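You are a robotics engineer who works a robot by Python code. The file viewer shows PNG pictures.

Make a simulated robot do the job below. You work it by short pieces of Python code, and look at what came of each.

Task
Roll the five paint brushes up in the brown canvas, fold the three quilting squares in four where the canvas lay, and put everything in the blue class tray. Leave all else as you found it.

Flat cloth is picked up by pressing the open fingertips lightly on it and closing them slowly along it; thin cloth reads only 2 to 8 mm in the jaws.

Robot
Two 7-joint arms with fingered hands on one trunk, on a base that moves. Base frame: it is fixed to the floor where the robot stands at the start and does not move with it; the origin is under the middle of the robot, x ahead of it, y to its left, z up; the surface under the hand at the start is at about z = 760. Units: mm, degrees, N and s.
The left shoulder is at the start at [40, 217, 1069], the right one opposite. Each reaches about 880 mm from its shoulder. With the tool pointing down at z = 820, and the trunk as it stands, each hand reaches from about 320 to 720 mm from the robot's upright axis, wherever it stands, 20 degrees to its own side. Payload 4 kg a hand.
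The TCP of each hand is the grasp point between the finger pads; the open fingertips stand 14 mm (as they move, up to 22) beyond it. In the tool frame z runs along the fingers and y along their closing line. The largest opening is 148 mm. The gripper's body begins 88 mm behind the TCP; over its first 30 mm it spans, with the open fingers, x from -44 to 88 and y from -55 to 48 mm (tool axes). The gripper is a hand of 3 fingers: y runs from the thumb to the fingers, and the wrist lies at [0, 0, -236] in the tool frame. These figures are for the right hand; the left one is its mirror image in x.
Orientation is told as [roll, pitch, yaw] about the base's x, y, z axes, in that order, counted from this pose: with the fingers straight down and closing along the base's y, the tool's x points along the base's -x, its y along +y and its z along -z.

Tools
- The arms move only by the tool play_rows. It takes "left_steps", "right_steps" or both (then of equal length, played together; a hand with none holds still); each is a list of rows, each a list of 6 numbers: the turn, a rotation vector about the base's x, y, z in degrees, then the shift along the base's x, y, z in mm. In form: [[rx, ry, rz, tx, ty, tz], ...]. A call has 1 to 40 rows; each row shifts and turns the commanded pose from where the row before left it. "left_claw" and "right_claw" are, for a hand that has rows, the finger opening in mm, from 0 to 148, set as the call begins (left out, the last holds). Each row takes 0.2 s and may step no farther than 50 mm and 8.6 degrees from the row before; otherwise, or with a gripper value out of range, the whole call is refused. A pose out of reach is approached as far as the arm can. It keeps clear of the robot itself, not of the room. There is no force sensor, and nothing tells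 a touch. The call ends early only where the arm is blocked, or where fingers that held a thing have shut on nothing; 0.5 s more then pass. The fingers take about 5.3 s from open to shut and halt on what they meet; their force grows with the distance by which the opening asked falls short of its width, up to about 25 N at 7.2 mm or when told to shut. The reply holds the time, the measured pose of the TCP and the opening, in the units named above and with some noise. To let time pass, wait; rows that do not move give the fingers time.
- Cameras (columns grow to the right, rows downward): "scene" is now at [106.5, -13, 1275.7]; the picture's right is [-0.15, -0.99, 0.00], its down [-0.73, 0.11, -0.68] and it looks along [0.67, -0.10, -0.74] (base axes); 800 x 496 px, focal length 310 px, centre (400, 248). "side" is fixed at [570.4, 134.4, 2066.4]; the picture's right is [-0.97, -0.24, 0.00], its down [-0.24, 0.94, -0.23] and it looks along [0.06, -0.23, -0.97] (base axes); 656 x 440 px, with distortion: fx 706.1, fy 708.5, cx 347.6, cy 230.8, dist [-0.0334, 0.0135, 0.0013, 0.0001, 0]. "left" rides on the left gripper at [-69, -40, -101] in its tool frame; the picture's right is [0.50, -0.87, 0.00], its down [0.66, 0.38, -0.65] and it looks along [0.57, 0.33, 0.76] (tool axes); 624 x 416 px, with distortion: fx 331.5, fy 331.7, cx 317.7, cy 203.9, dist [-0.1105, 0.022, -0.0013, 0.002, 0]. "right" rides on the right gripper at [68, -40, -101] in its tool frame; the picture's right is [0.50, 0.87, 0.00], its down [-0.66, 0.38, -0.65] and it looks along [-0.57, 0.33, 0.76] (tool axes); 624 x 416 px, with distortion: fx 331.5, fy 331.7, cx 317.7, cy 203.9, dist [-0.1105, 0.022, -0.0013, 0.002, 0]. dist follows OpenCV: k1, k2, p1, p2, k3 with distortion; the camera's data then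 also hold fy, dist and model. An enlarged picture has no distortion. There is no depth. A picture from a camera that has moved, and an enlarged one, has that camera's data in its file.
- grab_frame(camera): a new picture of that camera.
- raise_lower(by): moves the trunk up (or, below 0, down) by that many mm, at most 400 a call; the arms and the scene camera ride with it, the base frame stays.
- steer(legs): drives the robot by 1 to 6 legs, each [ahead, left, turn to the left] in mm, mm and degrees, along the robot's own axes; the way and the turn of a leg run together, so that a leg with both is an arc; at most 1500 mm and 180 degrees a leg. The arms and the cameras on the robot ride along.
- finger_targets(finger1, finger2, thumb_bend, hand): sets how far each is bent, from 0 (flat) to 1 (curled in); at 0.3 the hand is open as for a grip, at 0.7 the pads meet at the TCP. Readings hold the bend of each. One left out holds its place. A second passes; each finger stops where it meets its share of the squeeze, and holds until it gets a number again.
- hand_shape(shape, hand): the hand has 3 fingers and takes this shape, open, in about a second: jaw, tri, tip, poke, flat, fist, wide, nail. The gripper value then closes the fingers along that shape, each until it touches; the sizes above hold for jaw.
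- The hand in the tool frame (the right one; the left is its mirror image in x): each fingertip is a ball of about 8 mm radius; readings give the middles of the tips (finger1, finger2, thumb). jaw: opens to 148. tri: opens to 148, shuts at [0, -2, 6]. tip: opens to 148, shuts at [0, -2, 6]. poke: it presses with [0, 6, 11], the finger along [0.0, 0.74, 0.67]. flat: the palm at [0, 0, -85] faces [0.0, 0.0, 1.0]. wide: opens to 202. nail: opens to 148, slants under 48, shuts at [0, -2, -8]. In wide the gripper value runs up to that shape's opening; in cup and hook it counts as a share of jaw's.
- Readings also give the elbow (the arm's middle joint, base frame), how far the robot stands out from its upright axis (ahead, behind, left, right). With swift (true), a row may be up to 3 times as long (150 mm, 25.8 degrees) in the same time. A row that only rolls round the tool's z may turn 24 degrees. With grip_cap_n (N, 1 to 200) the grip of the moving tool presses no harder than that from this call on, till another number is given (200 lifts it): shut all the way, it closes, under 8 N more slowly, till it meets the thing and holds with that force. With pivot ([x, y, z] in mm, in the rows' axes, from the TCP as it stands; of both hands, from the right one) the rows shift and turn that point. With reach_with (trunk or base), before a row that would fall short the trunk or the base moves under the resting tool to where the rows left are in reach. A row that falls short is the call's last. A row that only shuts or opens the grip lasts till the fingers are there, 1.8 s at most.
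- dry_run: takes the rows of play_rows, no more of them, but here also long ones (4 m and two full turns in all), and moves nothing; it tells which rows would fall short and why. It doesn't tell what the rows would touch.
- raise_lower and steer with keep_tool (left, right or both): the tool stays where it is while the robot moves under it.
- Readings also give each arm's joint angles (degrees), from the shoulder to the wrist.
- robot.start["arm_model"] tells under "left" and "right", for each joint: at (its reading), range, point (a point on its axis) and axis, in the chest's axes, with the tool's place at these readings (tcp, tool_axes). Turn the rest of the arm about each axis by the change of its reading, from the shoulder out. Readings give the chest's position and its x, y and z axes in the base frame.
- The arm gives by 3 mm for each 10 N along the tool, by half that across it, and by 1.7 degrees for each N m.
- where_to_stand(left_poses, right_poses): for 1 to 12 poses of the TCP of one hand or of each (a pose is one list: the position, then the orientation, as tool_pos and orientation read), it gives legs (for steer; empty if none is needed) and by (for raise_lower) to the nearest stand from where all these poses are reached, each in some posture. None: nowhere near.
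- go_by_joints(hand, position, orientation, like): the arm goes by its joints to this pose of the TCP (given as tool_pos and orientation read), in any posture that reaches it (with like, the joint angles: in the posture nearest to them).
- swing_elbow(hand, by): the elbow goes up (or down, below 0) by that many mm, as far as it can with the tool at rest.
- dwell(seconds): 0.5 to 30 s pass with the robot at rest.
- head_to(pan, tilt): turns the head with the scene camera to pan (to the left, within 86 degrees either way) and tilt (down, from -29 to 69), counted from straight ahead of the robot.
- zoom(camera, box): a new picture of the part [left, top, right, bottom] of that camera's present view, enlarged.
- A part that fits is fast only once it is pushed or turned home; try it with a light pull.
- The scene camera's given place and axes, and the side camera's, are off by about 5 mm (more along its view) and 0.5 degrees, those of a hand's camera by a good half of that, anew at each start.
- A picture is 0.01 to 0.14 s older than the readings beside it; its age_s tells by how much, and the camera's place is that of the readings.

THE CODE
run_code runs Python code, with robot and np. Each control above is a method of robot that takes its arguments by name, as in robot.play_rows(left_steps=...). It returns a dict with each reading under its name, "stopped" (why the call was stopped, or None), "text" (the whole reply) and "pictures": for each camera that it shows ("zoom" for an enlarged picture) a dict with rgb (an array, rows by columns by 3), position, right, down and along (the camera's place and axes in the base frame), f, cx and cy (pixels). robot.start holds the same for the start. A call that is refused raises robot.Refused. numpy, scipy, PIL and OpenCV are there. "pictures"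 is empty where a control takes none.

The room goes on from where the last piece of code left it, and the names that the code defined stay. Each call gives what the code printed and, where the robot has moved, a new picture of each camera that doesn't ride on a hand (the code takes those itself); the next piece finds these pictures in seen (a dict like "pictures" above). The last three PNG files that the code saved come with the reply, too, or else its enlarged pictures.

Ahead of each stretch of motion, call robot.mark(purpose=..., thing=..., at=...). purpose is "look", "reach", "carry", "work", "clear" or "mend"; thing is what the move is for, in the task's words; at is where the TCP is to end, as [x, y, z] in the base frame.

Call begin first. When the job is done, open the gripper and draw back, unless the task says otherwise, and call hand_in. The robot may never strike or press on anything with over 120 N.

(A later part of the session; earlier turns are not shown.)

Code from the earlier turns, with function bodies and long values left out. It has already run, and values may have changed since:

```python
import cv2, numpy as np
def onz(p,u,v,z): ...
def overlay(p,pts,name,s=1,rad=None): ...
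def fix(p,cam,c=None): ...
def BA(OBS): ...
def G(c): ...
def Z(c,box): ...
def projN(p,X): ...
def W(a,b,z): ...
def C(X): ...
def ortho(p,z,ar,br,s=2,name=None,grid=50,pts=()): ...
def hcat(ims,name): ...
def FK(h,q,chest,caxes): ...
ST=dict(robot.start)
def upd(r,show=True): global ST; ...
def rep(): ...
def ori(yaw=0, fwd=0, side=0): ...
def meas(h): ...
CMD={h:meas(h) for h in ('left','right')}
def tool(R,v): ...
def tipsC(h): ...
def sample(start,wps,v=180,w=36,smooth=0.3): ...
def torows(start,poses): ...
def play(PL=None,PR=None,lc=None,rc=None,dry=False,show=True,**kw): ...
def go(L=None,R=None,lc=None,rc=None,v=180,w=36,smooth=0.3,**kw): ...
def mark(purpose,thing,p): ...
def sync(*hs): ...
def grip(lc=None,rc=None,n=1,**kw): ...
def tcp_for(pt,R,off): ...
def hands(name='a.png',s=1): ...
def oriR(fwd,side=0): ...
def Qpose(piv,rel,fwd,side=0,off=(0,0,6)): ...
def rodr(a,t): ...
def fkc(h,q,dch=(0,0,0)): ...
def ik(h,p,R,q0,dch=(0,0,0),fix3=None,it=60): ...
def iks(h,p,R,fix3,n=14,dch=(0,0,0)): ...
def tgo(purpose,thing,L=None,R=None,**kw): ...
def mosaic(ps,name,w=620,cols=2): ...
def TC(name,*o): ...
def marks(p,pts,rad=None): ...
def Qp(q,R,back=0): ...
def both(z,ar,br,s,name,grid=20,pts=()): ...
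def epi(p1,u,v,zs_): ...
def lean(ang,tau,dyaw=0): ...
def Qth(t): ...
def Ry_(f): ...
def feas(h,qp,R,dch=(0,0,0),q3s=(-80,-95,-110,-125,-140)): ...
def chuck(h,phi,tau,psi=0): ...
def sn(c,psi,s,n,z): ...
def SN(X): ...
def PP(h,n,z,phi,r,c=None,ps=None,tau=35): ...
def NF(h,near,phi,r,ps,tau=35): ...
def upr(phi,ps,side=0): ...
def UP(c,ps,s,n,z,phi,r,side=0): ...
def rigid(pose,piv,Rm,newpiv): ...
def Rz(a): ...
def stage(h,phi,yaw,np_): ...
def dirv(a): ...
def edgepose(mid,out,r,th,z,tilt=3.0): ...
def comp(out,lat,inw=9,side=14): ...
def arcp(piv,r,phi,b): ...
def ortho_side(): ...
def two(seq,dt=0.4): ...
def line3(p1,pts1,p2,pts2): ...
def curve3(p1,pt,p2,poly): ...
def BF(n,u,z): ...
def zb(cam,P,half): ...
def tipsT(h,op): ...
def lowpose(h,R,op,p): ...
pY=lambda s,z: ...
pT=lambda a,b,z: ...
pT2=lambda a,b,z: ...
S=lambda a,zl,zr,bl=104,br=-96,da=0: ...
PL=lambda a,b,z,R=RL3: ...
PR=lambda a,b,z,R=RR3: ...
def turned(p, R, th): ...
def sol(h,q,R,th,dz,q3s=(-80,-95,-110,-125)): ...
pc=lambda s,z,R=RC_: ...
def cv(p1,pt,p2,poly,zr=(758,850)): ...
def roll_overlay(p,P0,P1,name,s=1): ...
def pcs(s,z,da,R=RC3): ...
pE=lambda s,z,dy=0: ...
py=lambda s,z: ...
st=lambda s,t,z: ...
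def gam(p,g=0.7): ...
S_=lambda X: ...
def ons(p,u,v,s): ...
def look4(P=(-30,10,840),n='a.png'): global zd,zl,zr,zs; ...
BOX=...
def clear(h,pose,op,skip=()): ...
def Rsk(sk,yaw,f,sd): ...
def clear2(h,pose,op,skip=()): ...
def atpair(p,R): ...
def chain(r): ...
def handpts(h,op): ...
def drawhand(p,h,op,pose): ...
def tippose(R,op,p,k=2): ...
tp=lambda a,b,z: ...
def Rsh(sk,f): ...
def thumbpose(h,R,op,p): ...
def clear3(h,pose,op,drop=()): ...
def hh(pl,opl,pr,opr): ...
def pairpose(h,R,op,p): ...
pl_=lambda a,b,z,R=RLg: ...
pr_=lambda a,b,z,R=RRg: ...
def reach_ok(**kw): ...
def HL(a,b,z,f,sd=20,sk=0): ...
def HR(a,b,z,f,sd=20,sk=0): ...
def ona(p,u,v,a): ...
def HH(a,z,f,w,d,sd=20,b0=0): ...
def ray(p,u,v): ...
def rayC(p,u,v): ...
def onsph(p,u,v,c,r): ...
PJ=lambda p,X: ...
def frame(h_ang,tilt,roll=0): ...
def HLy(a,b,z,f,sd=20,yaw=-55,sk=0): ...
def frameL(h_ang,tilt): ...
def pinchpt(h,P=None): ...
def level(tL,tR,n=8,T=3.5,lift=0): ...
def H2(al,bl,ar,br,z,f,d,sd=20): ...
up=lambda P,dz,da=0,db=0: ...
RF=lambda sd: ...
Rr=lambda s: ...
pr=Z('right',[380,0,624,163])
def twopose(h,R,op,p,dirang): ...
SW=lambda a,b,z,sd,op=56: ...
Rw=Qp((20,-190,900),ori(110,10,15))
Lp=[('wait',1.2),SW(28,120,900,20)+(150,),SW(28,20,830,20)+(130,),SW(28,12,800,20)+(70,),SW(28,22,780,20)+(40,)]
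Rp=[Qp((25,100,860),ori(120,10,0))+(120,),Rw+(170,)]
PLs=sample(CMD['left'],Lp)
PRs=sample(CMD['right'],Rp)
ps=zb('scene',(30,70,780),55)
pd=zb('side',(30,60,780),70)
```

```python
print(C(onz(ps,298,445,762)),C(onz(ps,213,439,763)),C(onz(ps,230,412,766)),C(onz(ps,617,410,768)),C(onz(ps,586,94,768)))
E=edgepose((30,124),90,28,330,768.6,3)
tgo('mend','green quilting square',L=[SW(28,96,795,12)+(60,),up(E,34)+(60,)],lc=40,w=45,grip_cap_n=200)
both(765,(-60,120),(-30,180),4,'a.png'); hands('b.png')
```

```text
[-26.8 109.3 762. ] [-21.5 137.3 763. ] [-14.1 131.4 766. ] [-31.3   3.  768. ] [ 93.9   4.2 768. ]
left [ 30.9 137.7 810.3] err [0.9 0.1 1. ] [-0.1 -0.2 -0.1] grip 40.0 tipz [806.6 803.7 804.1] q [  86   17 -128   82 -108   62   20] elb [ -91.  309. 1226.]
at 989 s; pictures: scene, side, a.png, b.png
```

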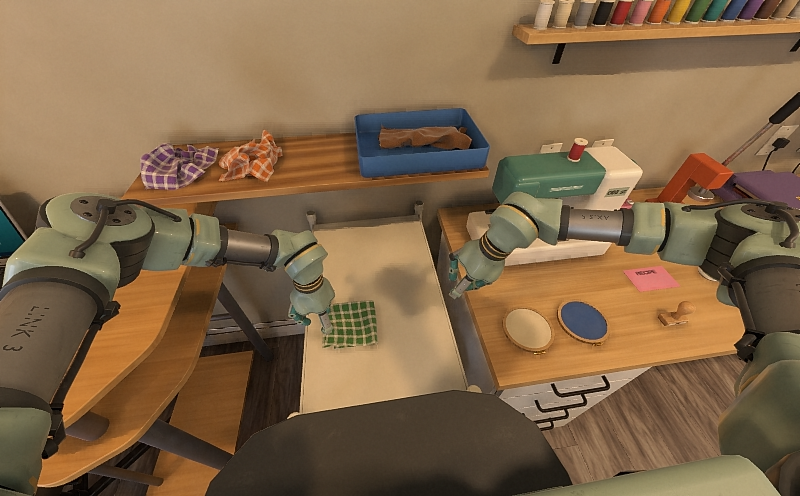

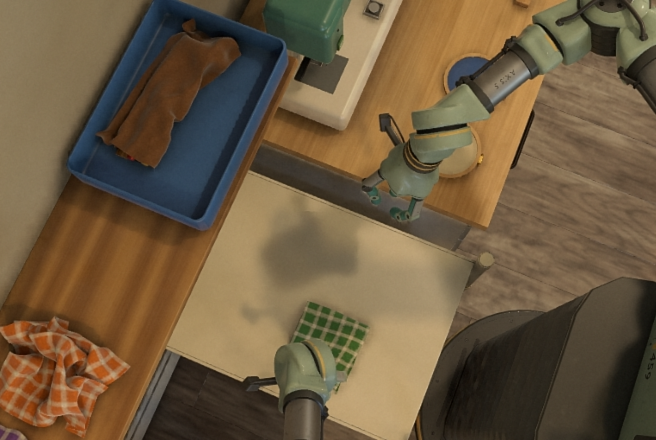

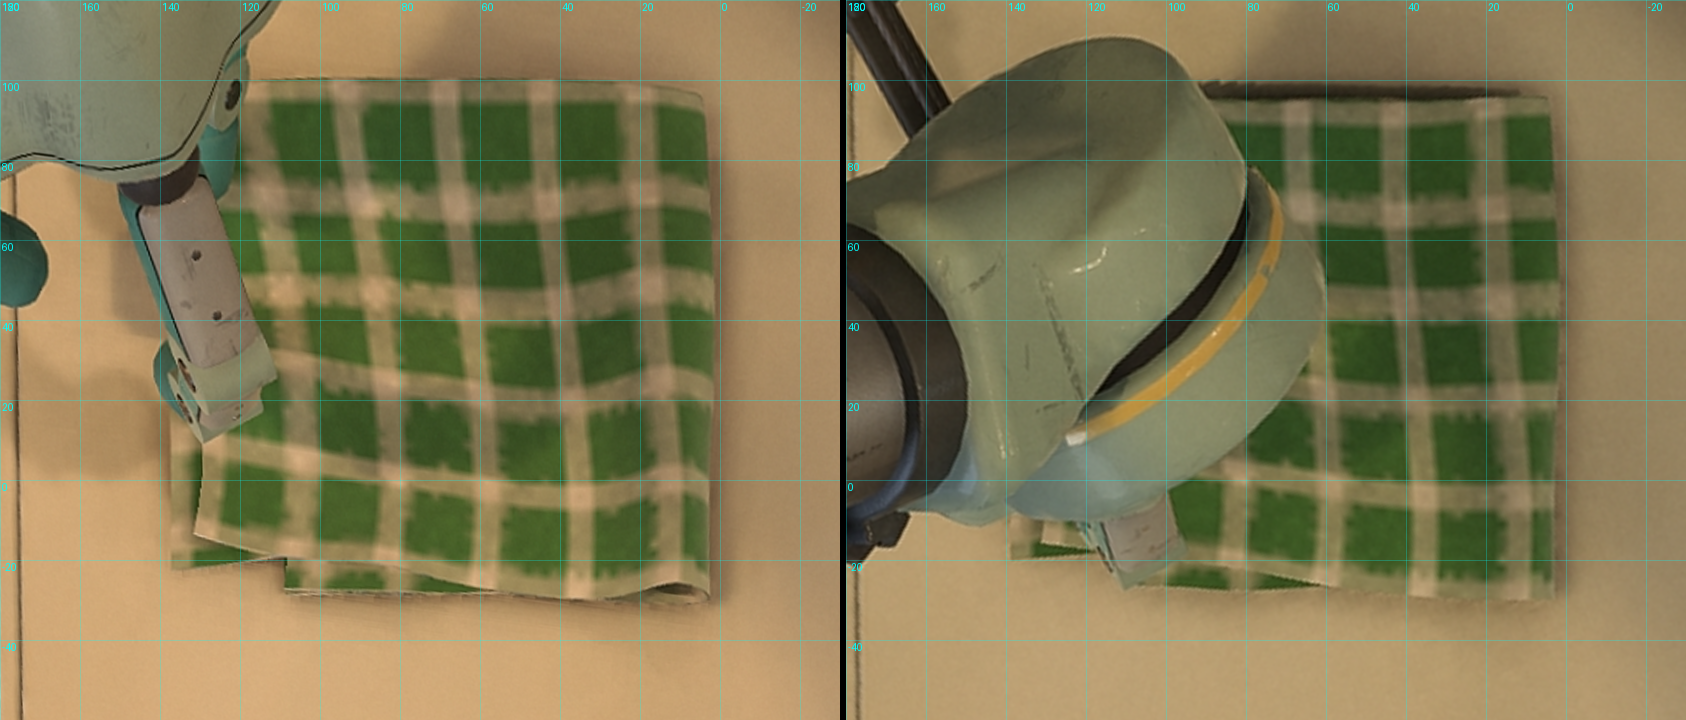

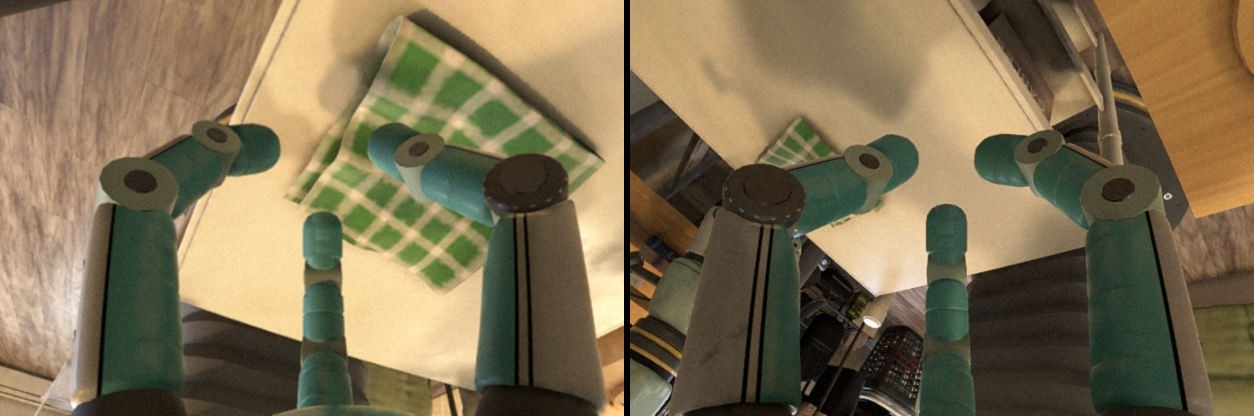

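```python
E=edgepose((39,121.5),90,28,330,768.7,3)
tgo('mend','green quilting square',L=[up(E,6)+(45,),E+(15,)],grip_cap_n=200); print(tipsC('left'))
E2=up(E,0,0,-9)
tgo('mend','green quilting square',L=[E2+(6.5,),('wait',0.2)],lc=0,smooth=0.1,grip_cap_n=200)
print(ST['left_fingertips']); p0=G('left')
tgo('mend','green quilting square',L=[up(E2,10,0,-2)+(25,),up(E2,40,0,-18)+(55,)],grip_cap_n=8)
ps=zb('scene',(30,80,775),60); pd=zb('side',(30,80,775),70); mosaic([ps,pd,p0,G('left')],'a.png')
```

```text
left [ 40.1 135.  777.7] err [ 1.1 -0.1  2.3] [-0.  -0.1 -0.1] grip 40.0 tipz [774.1 771.1 771.4] q [  81   15 -128   75 -106   60   16] elb [ -92.  294. 1198.]
[[ 39.1 163.7 774.1]
 [ 16.6 122.1 771.1]
 [ 64.2 121.  771.4]]
left [ 40.2 126.  777.9] err [ 1.2 -0.1  2.5] [-0.  -0.1 -0.1] grip 0.0 tipz [771.4 770.6 771.3] q [  81   14 -128   74 -106   60   17] elb [ -91.  287. 1196.]
[[-6.6, 1.3, 6.8], [7.7, 5.9, 7.1], [0.5, -5.0, 6.5]]
left [ 39.4 108.3 816.1] err [0.4 0.1 0.7] [-0.  -0.1 -0.1] grip 0.0 tipz [809.8 807.6 809. ] q [  86   13 -127   79 -106   64   19] elb [ -86.  284. 1225.]
at 997 s; pictures: scene, side, a.png
```

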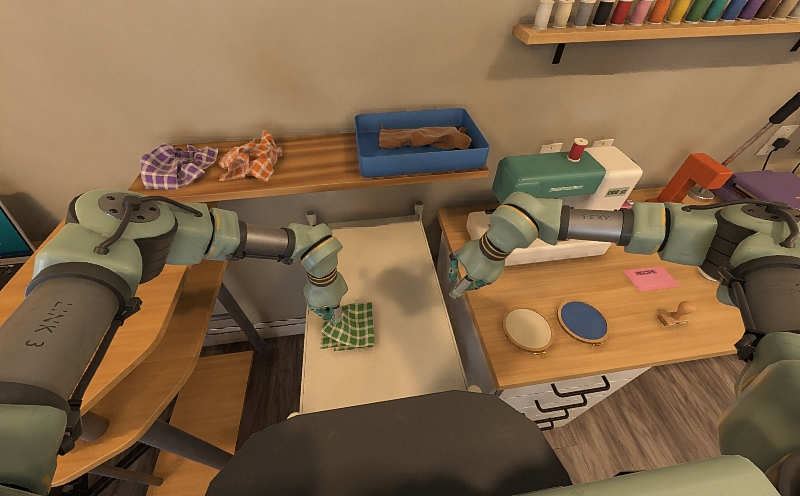

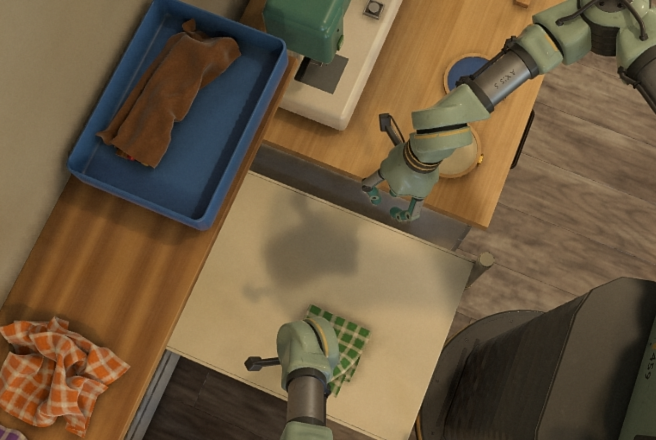

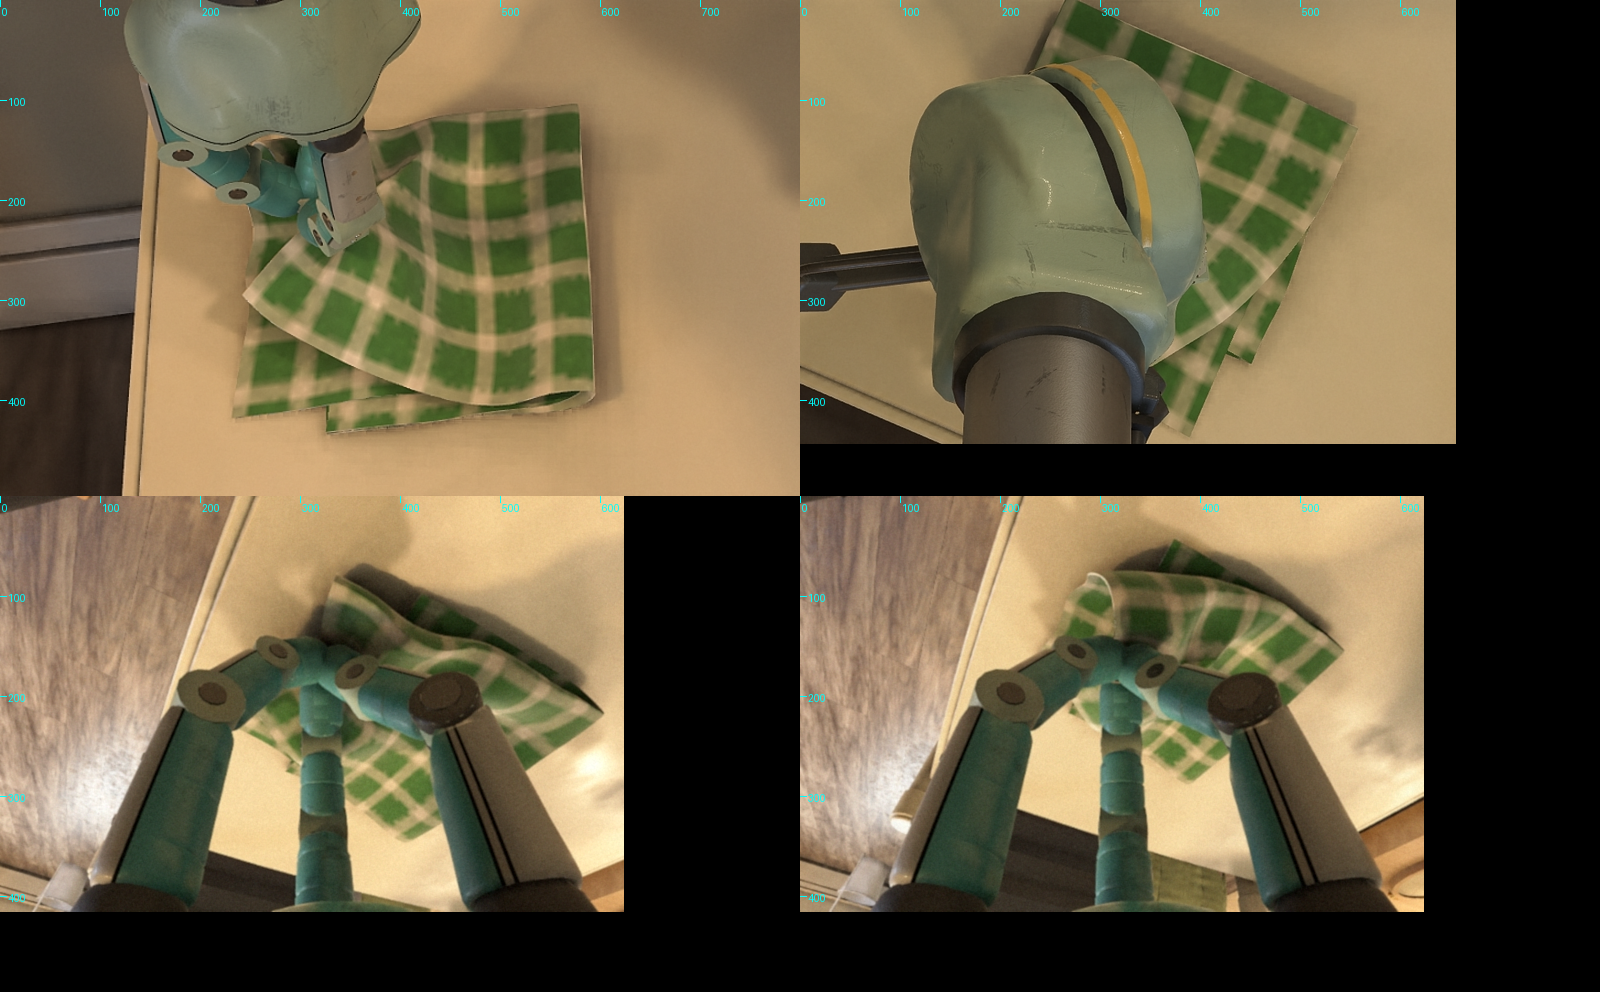

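```python
print('2nd corner',C(onz(ps,232,418,763)),'base corner',C(onz(ps,326,434,762)),'spine',C(onz(ps,595,400,768)),C(onz(ps,578,105,768)))
pl=G('left'); print('base far corner',C(onz(pl,374,44,765)))
pr=Z('right',[120,100,260,193]); p2=Z('left',[230,20,470,180]); mosaic([pr,p2],'b.png')
both(765,(-60,120),(-30,180),4,'a.png')
```

```text
2nd corner [-23.2 143.3 763. ] base corner [-33.4 109.4 762. ] spine [-36.1  11.2 768. ] [ 90.9   8.6 768. ]
base far corner [ 85.2 110.9 765. ]
at 997 s; pictures: b.png, a.png
```

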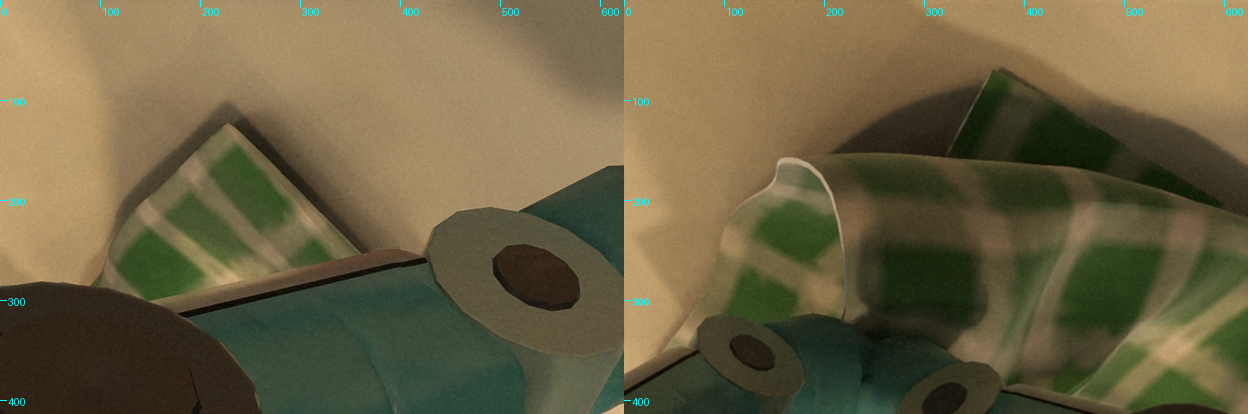

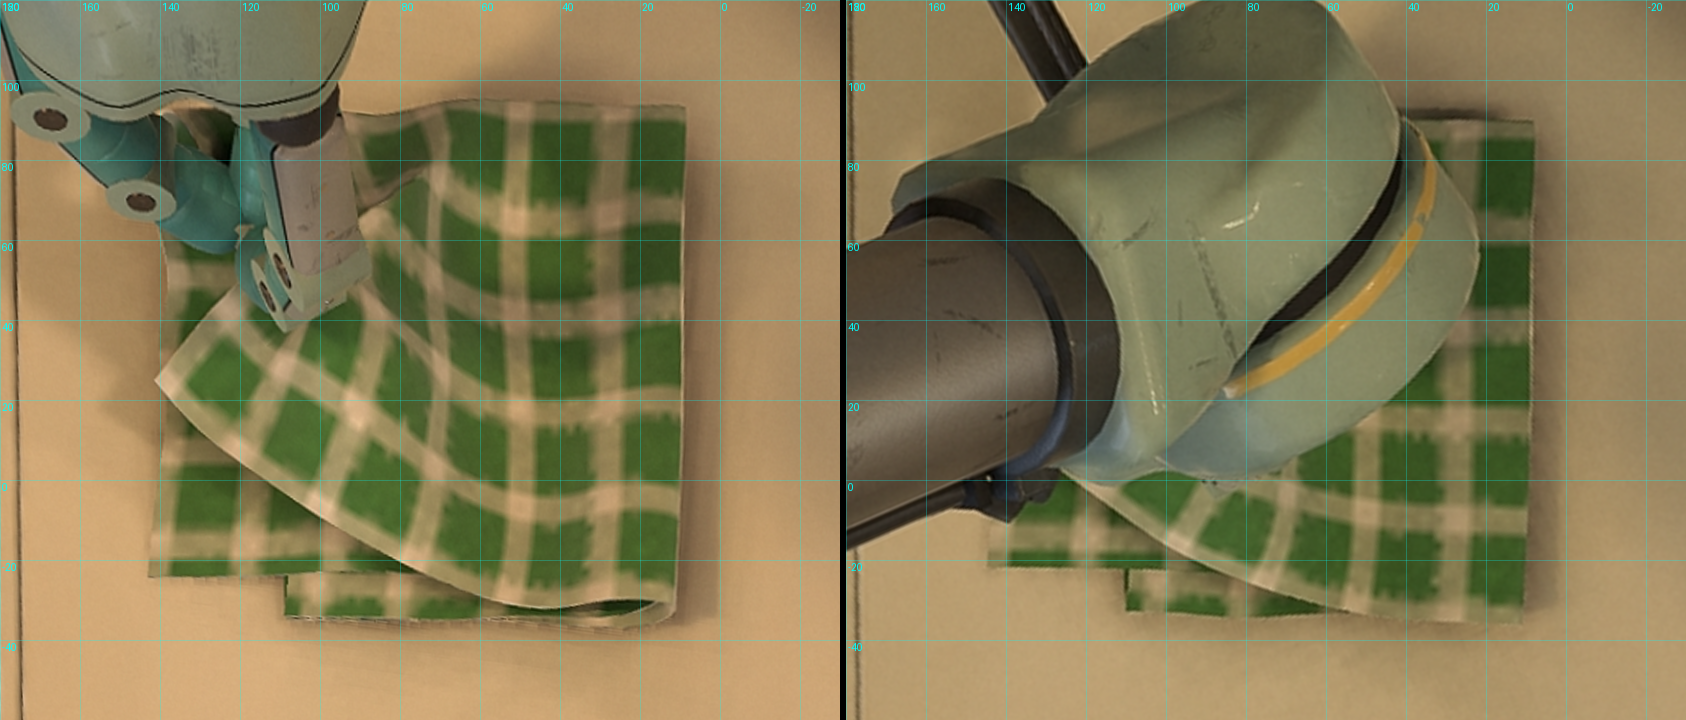

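```python
E3=(np.array([E2[0][0]-2,131.0,E2[0][2]+0.6]),E2[1])
tgo('mend','green quilting square',L=[up(E3,12,0,-3)+(55,),E3+(25,)],grip_cap_n=8,smooth=0.2)
tgo('mend','green quilting square',L=[up(E3,0,0,8)+(16,),('wait',0.3),up(E3,28,0,4)+(60,)],lc=44,smooth=0.1,grip_cap_n=200)
both(765,(-60,120),(-30,180),4,'a.png'); hands('b.png')
```

```text
left [ 38.4 130.5 778.8] err [ 1.4 -0.5  2.8] [-0.  -0.1 -0.1] grip 0.0 tipz [772.5 771.  771.7] q [  81   14 -128   75 -107   60   17] elb [ -92.  292. 1198.]
left [ 38.1 135.1 805. ] err [1.1 0.1 1. ] [-0.  -0.1 -0.1] grip 42.9 tipz [800.6 798.3 797.7] q [  84   16 -128   79 -107   62   18] elb [ -91.  304. 1219.]
at 1001 s; pictures: scene, side, a.png, b.png
```

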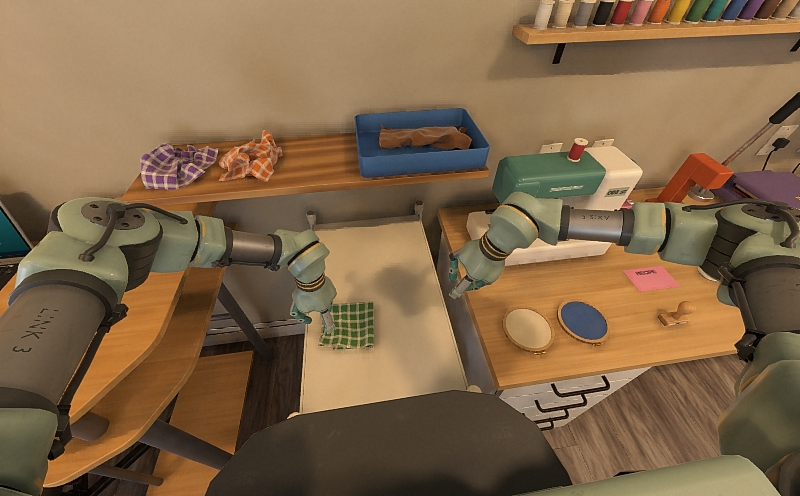

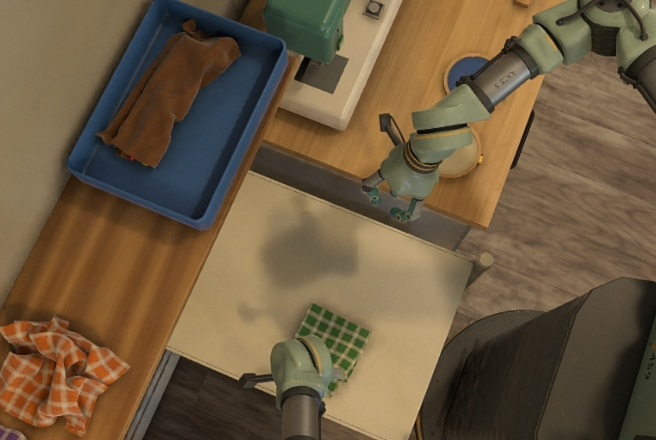

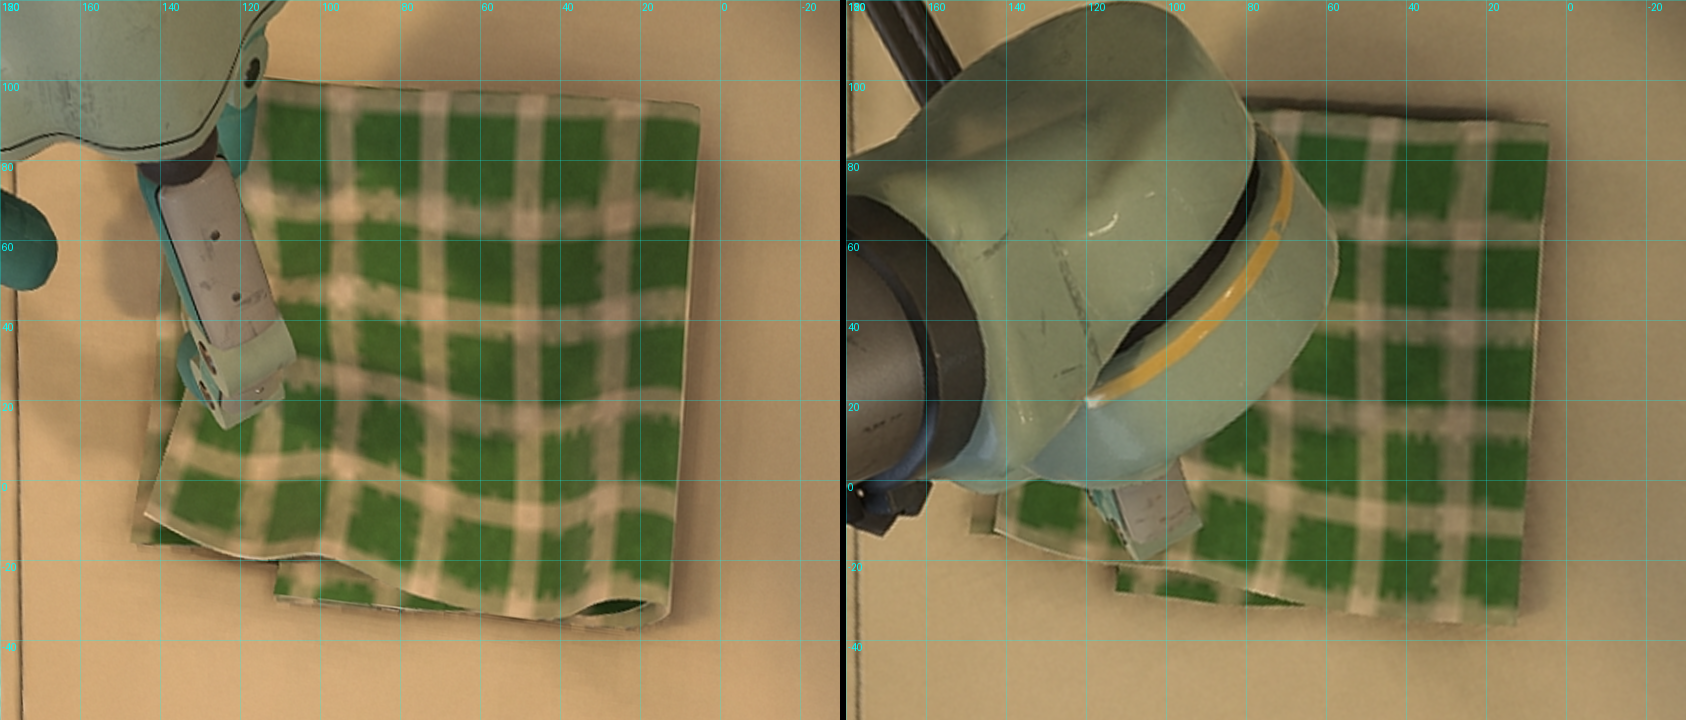

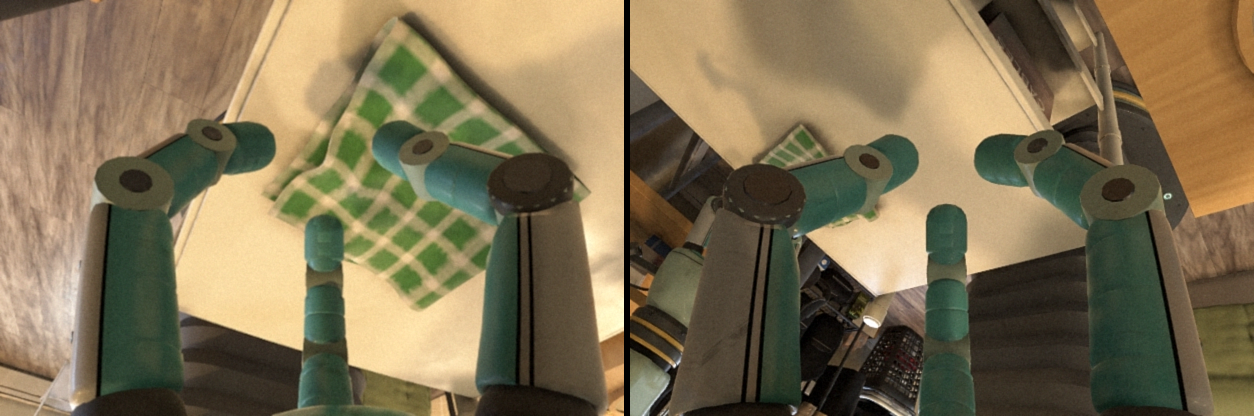

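```python
DR=lambda a,b,z,op=74,sd=13: twopose('left',ori(60,0,sd),op,(a,b,z),270)
tgo('mend','green quilting square',L=[DR(32,75,800)+(70,),DR(32,58,780)+(50,),DR(32,56,771)+(15,)],lc=74,grip_cap_n=200)
print(tipsC('left'))
tgo('mend','green quilting square',L=[DR(29,39,771)+(20,)],smooth=0.2)
both(765,(-60,120),(-30,180),4,'a.png'); hands('b.png')
```

```text
left [ 33.2  76.3 783. ] err [ 1.2 -0.2  1.1] [-0.1  0.2 -0. ] grip 73.6 tipz [787.7 772.5 772.8] q [  80    2 -129   68 -110   73   19] elb [ -86.  211. 1190.]
[[ 34.  121.1 787.7]
 [ -6.4  56.7 772.5]
 [ 72.   55.  772.8]]
left [ 30.2  59.2 782.9] err [ 1.2 -0.4  1. ] [-0.1  0.2 -0. ] grip 73.6 tipz [787.6 772.8 772.7] q [  80   -1 -128   66 -110   74   19] elb [ -87.  197. 1188.]
at 1005 s; pictures: scene, side, a.png, b.png
```

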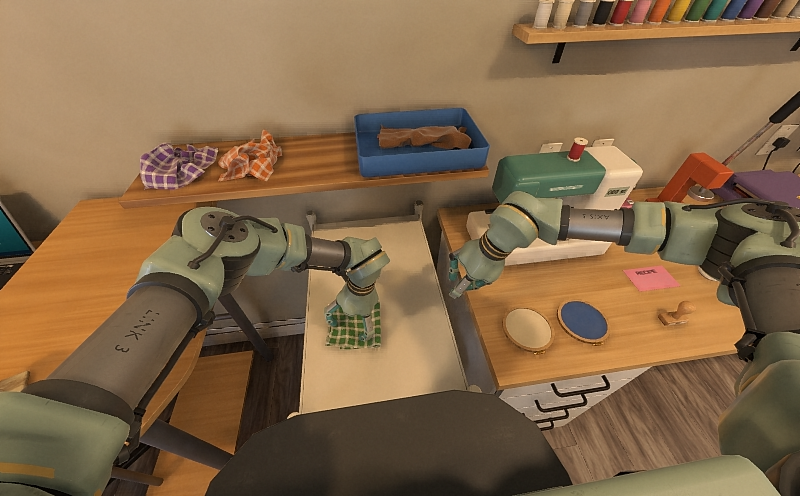

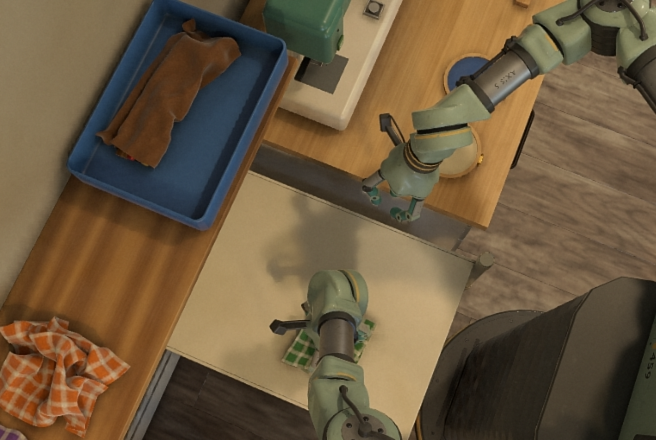

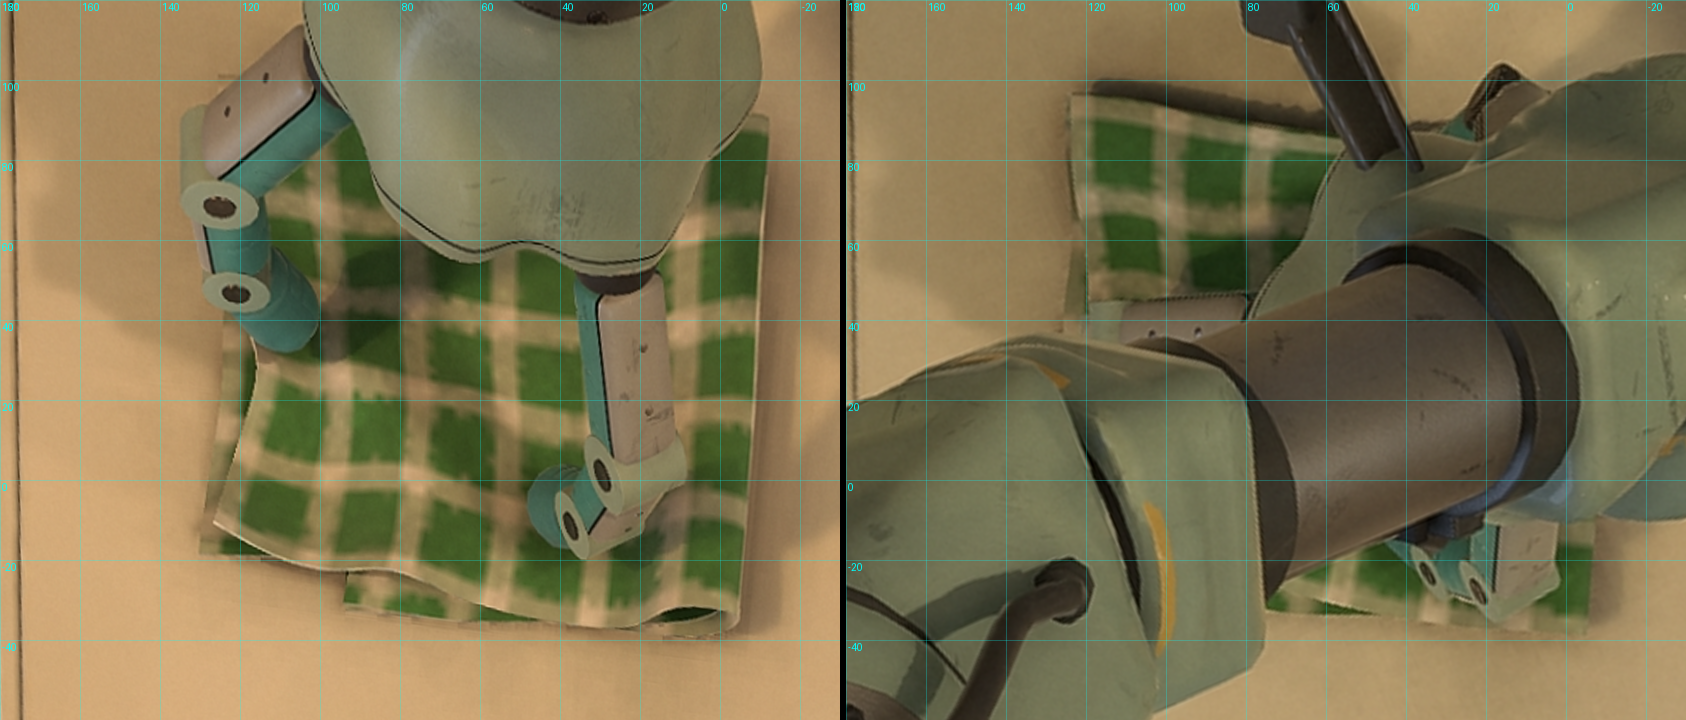

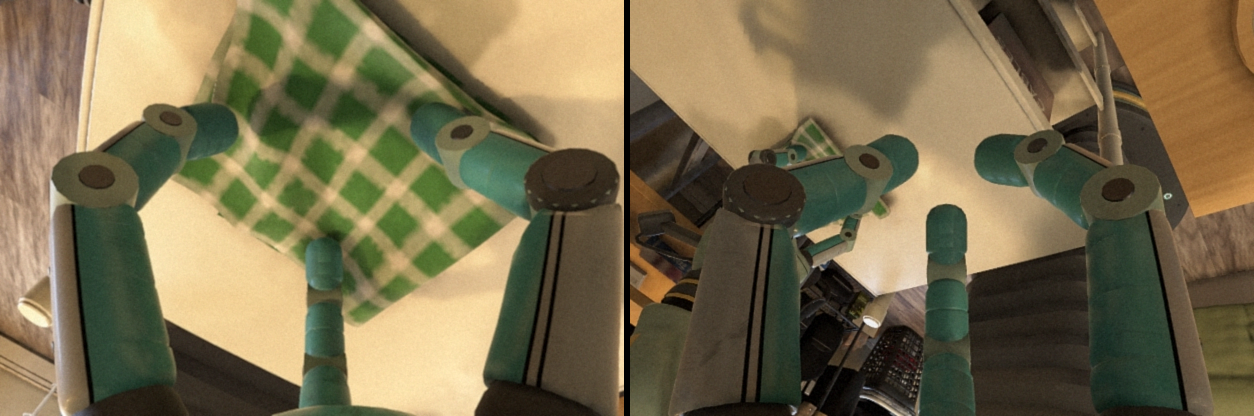

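```python
E=edgepose((38,107),90,30,330,767.2,3)
tgo('mend','green quilting square',L=[DR(29,42,790)+(50,),up(E,26)+(70,)],grip_cap_n=200,smooth=0.3)
tgo('mend','green quilting square',L=[up(E,20)+(12,),up(E,6)+(20,),E+(15,)],lc=44,grip_cap_n=200); print(tipsC('left')); p00=G('left')
E2=up(E,0,0,-10)
tgo('mend','green quilting square',L=[E2+(6.5,),('wait',0.2)],lc=0,smooth=0.1,grip_cap_n=200)
print(ST['left_fingertips']); p0=G('left'); ps=zb('scene',(30,80,775),60); mosaic([p00,p0,ps],'a.png')
```

```text
left [ 39.1 121.  800.8] err [ 1.1 -0.7  0.8] [ 0.2  0.1 -0.1] grip 74.1 tipz [797.9 793.7 794.3] q [  82   15 -124   78 -109   66   17] elb [ -90.  295. 1206.]
left [ 39.5 121.1 777.2] err [ 1.5 -0.6  3.2] [ 0.  -0.1 -0.1] grip 43.8 tipz [773.2 771.  769.8] q [  79   14 -124   74 -110   64   16] elb [ -93.  289. 1187.]
[[ 39.6 151.1 773.2]
 [ 13.6 106.3 771. ]
 [ 65.8 106.4 769.8]]
left [ 39.7 111.8 777. ] err [1.7 0.1 3. ] [ 0.2 -0.1  0. ] grip 0.0 tipz [771.2 771.5 770.8] q [  79   13 -124   73 -110   64   17] elb [ -92.  281. 1186.]
[[-4.1, 1.6, 6.1], [5.7, 4.8, 5.4], [0.1, -8.4, 6.0]]
at 1014 s; pictures: scene, side, a.png
```

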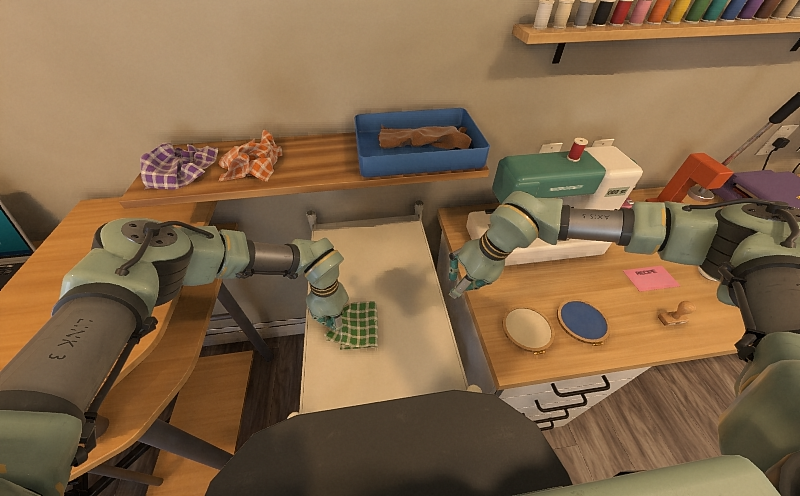

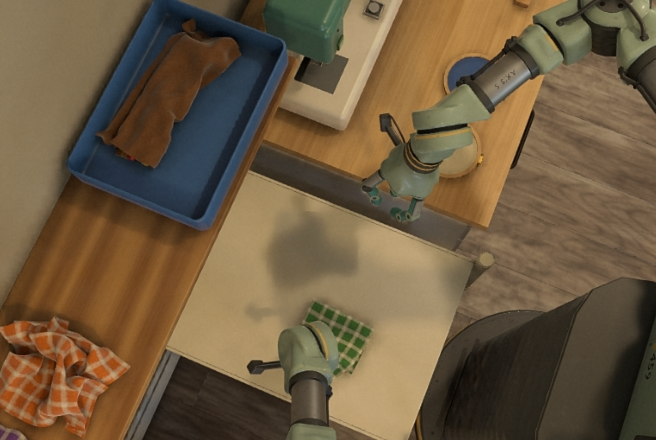

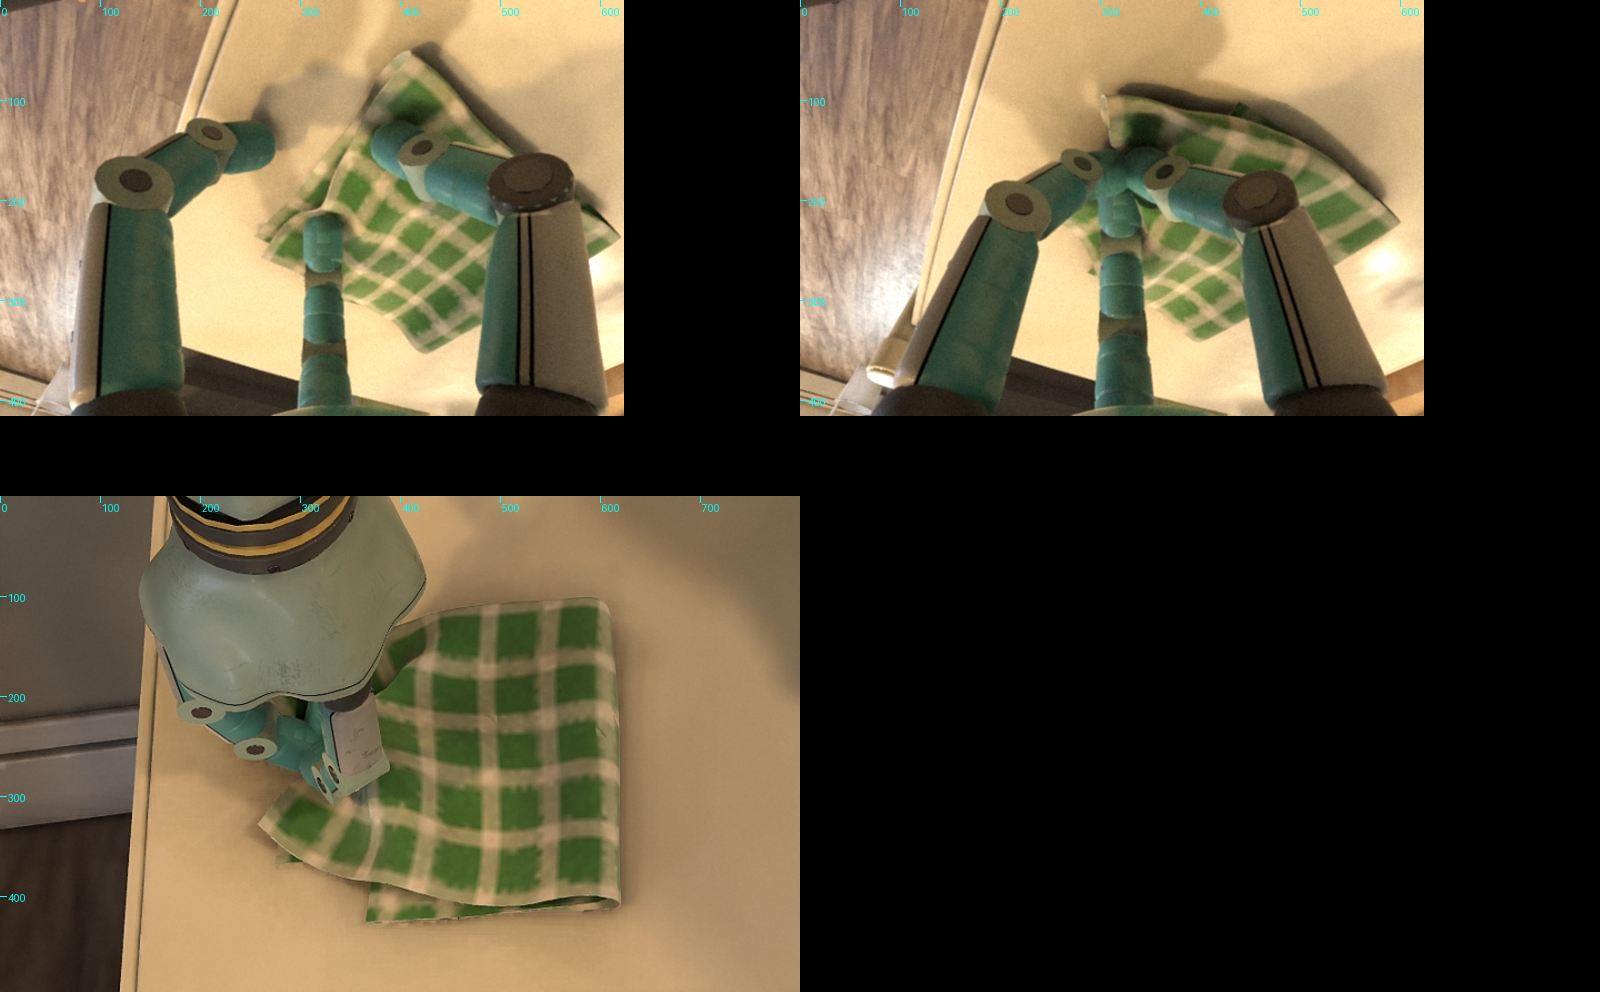

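```python
tgo('mend','green quilting square',L=[up(E2,10,0,-3)+(25,),up(E2,45,0,-28)+(55,)],grip_cap_n=8)
print(ST['left_fingertips'])
ps=zb('scene',(30,60,775),60); pr=Z('right',[110,90,290,210]); mosaic([ps,G('left'),pr],'a.png')
```

```text
left [ 38.5  83.1 819.7] err [ 0.5 -0.5  0.7] [ 0.1  0.  -0.1] grip 0.0 tipz [813.5 812.8 813.7] q [  84   11 -123   78 -109   68   19] elb [ -84.  270. 1216.]
[[-2.7, 0.8, 6.4], [7.4, 6.1, 6.7], [-0.4, -9.4, 5.8]]
at 1017 s; pictures: scene, side, a.png
```

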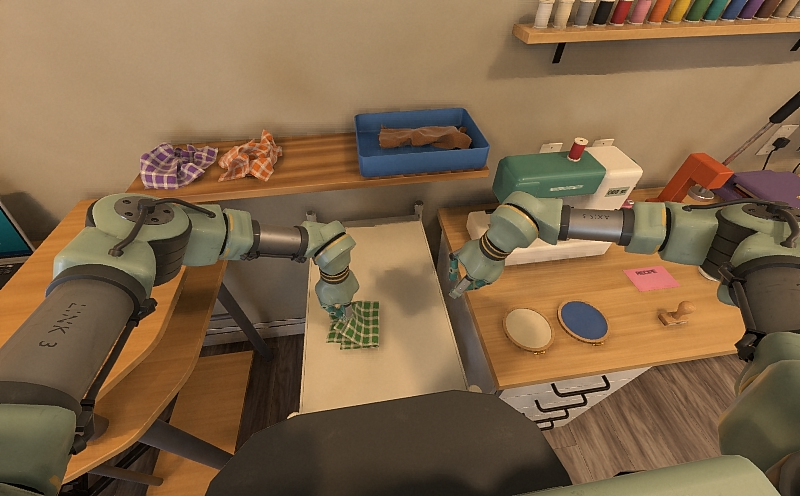

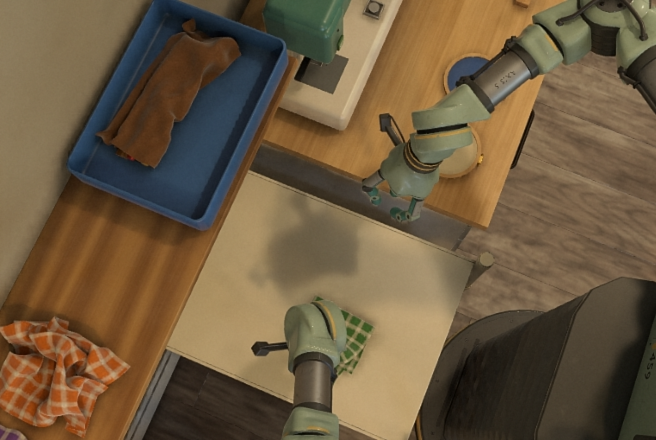

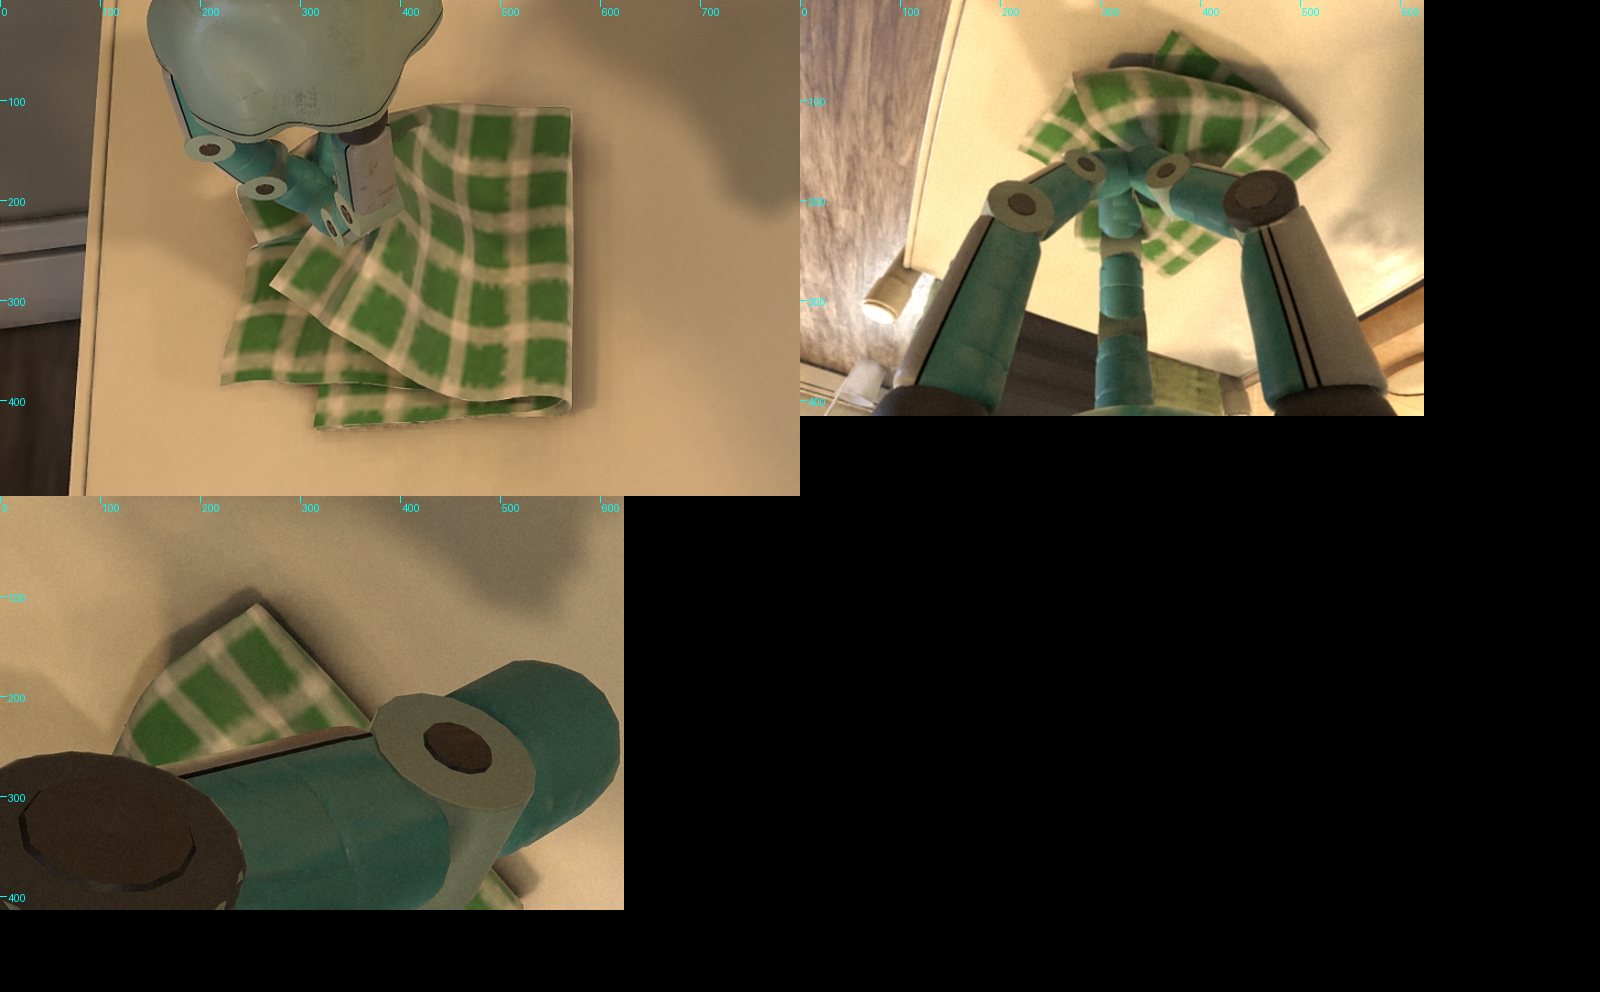

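```python
p=Z('scene',[0,170,360,393]); mosaic([p],'a.png',cols=1); pdesk=p
print(ST['left_bend'],ST['right_bend'],BOX)
```

```text
[0.71, 0.69, 0.7] [0.63, 0.63, 0.63] {'front': ([234, -304, 1040], [244, 8, 1114]), 'left': ([234, -1, 1040], [460, 8, 1114]), 'right': ([234, -304, 1040], [460, -295, 1114]), 'back': ([451, -304, 1040], [460, 8, 1114]), 'floor': ([234, -304, 1040], [460, 8, 1061]), 'shelf': ([228, -310, 1036], [470, 560, 1057]), 'wall': ([464, -900, 0], [600, 900, 2000])}
at 1017 s; pictures: a.png
```

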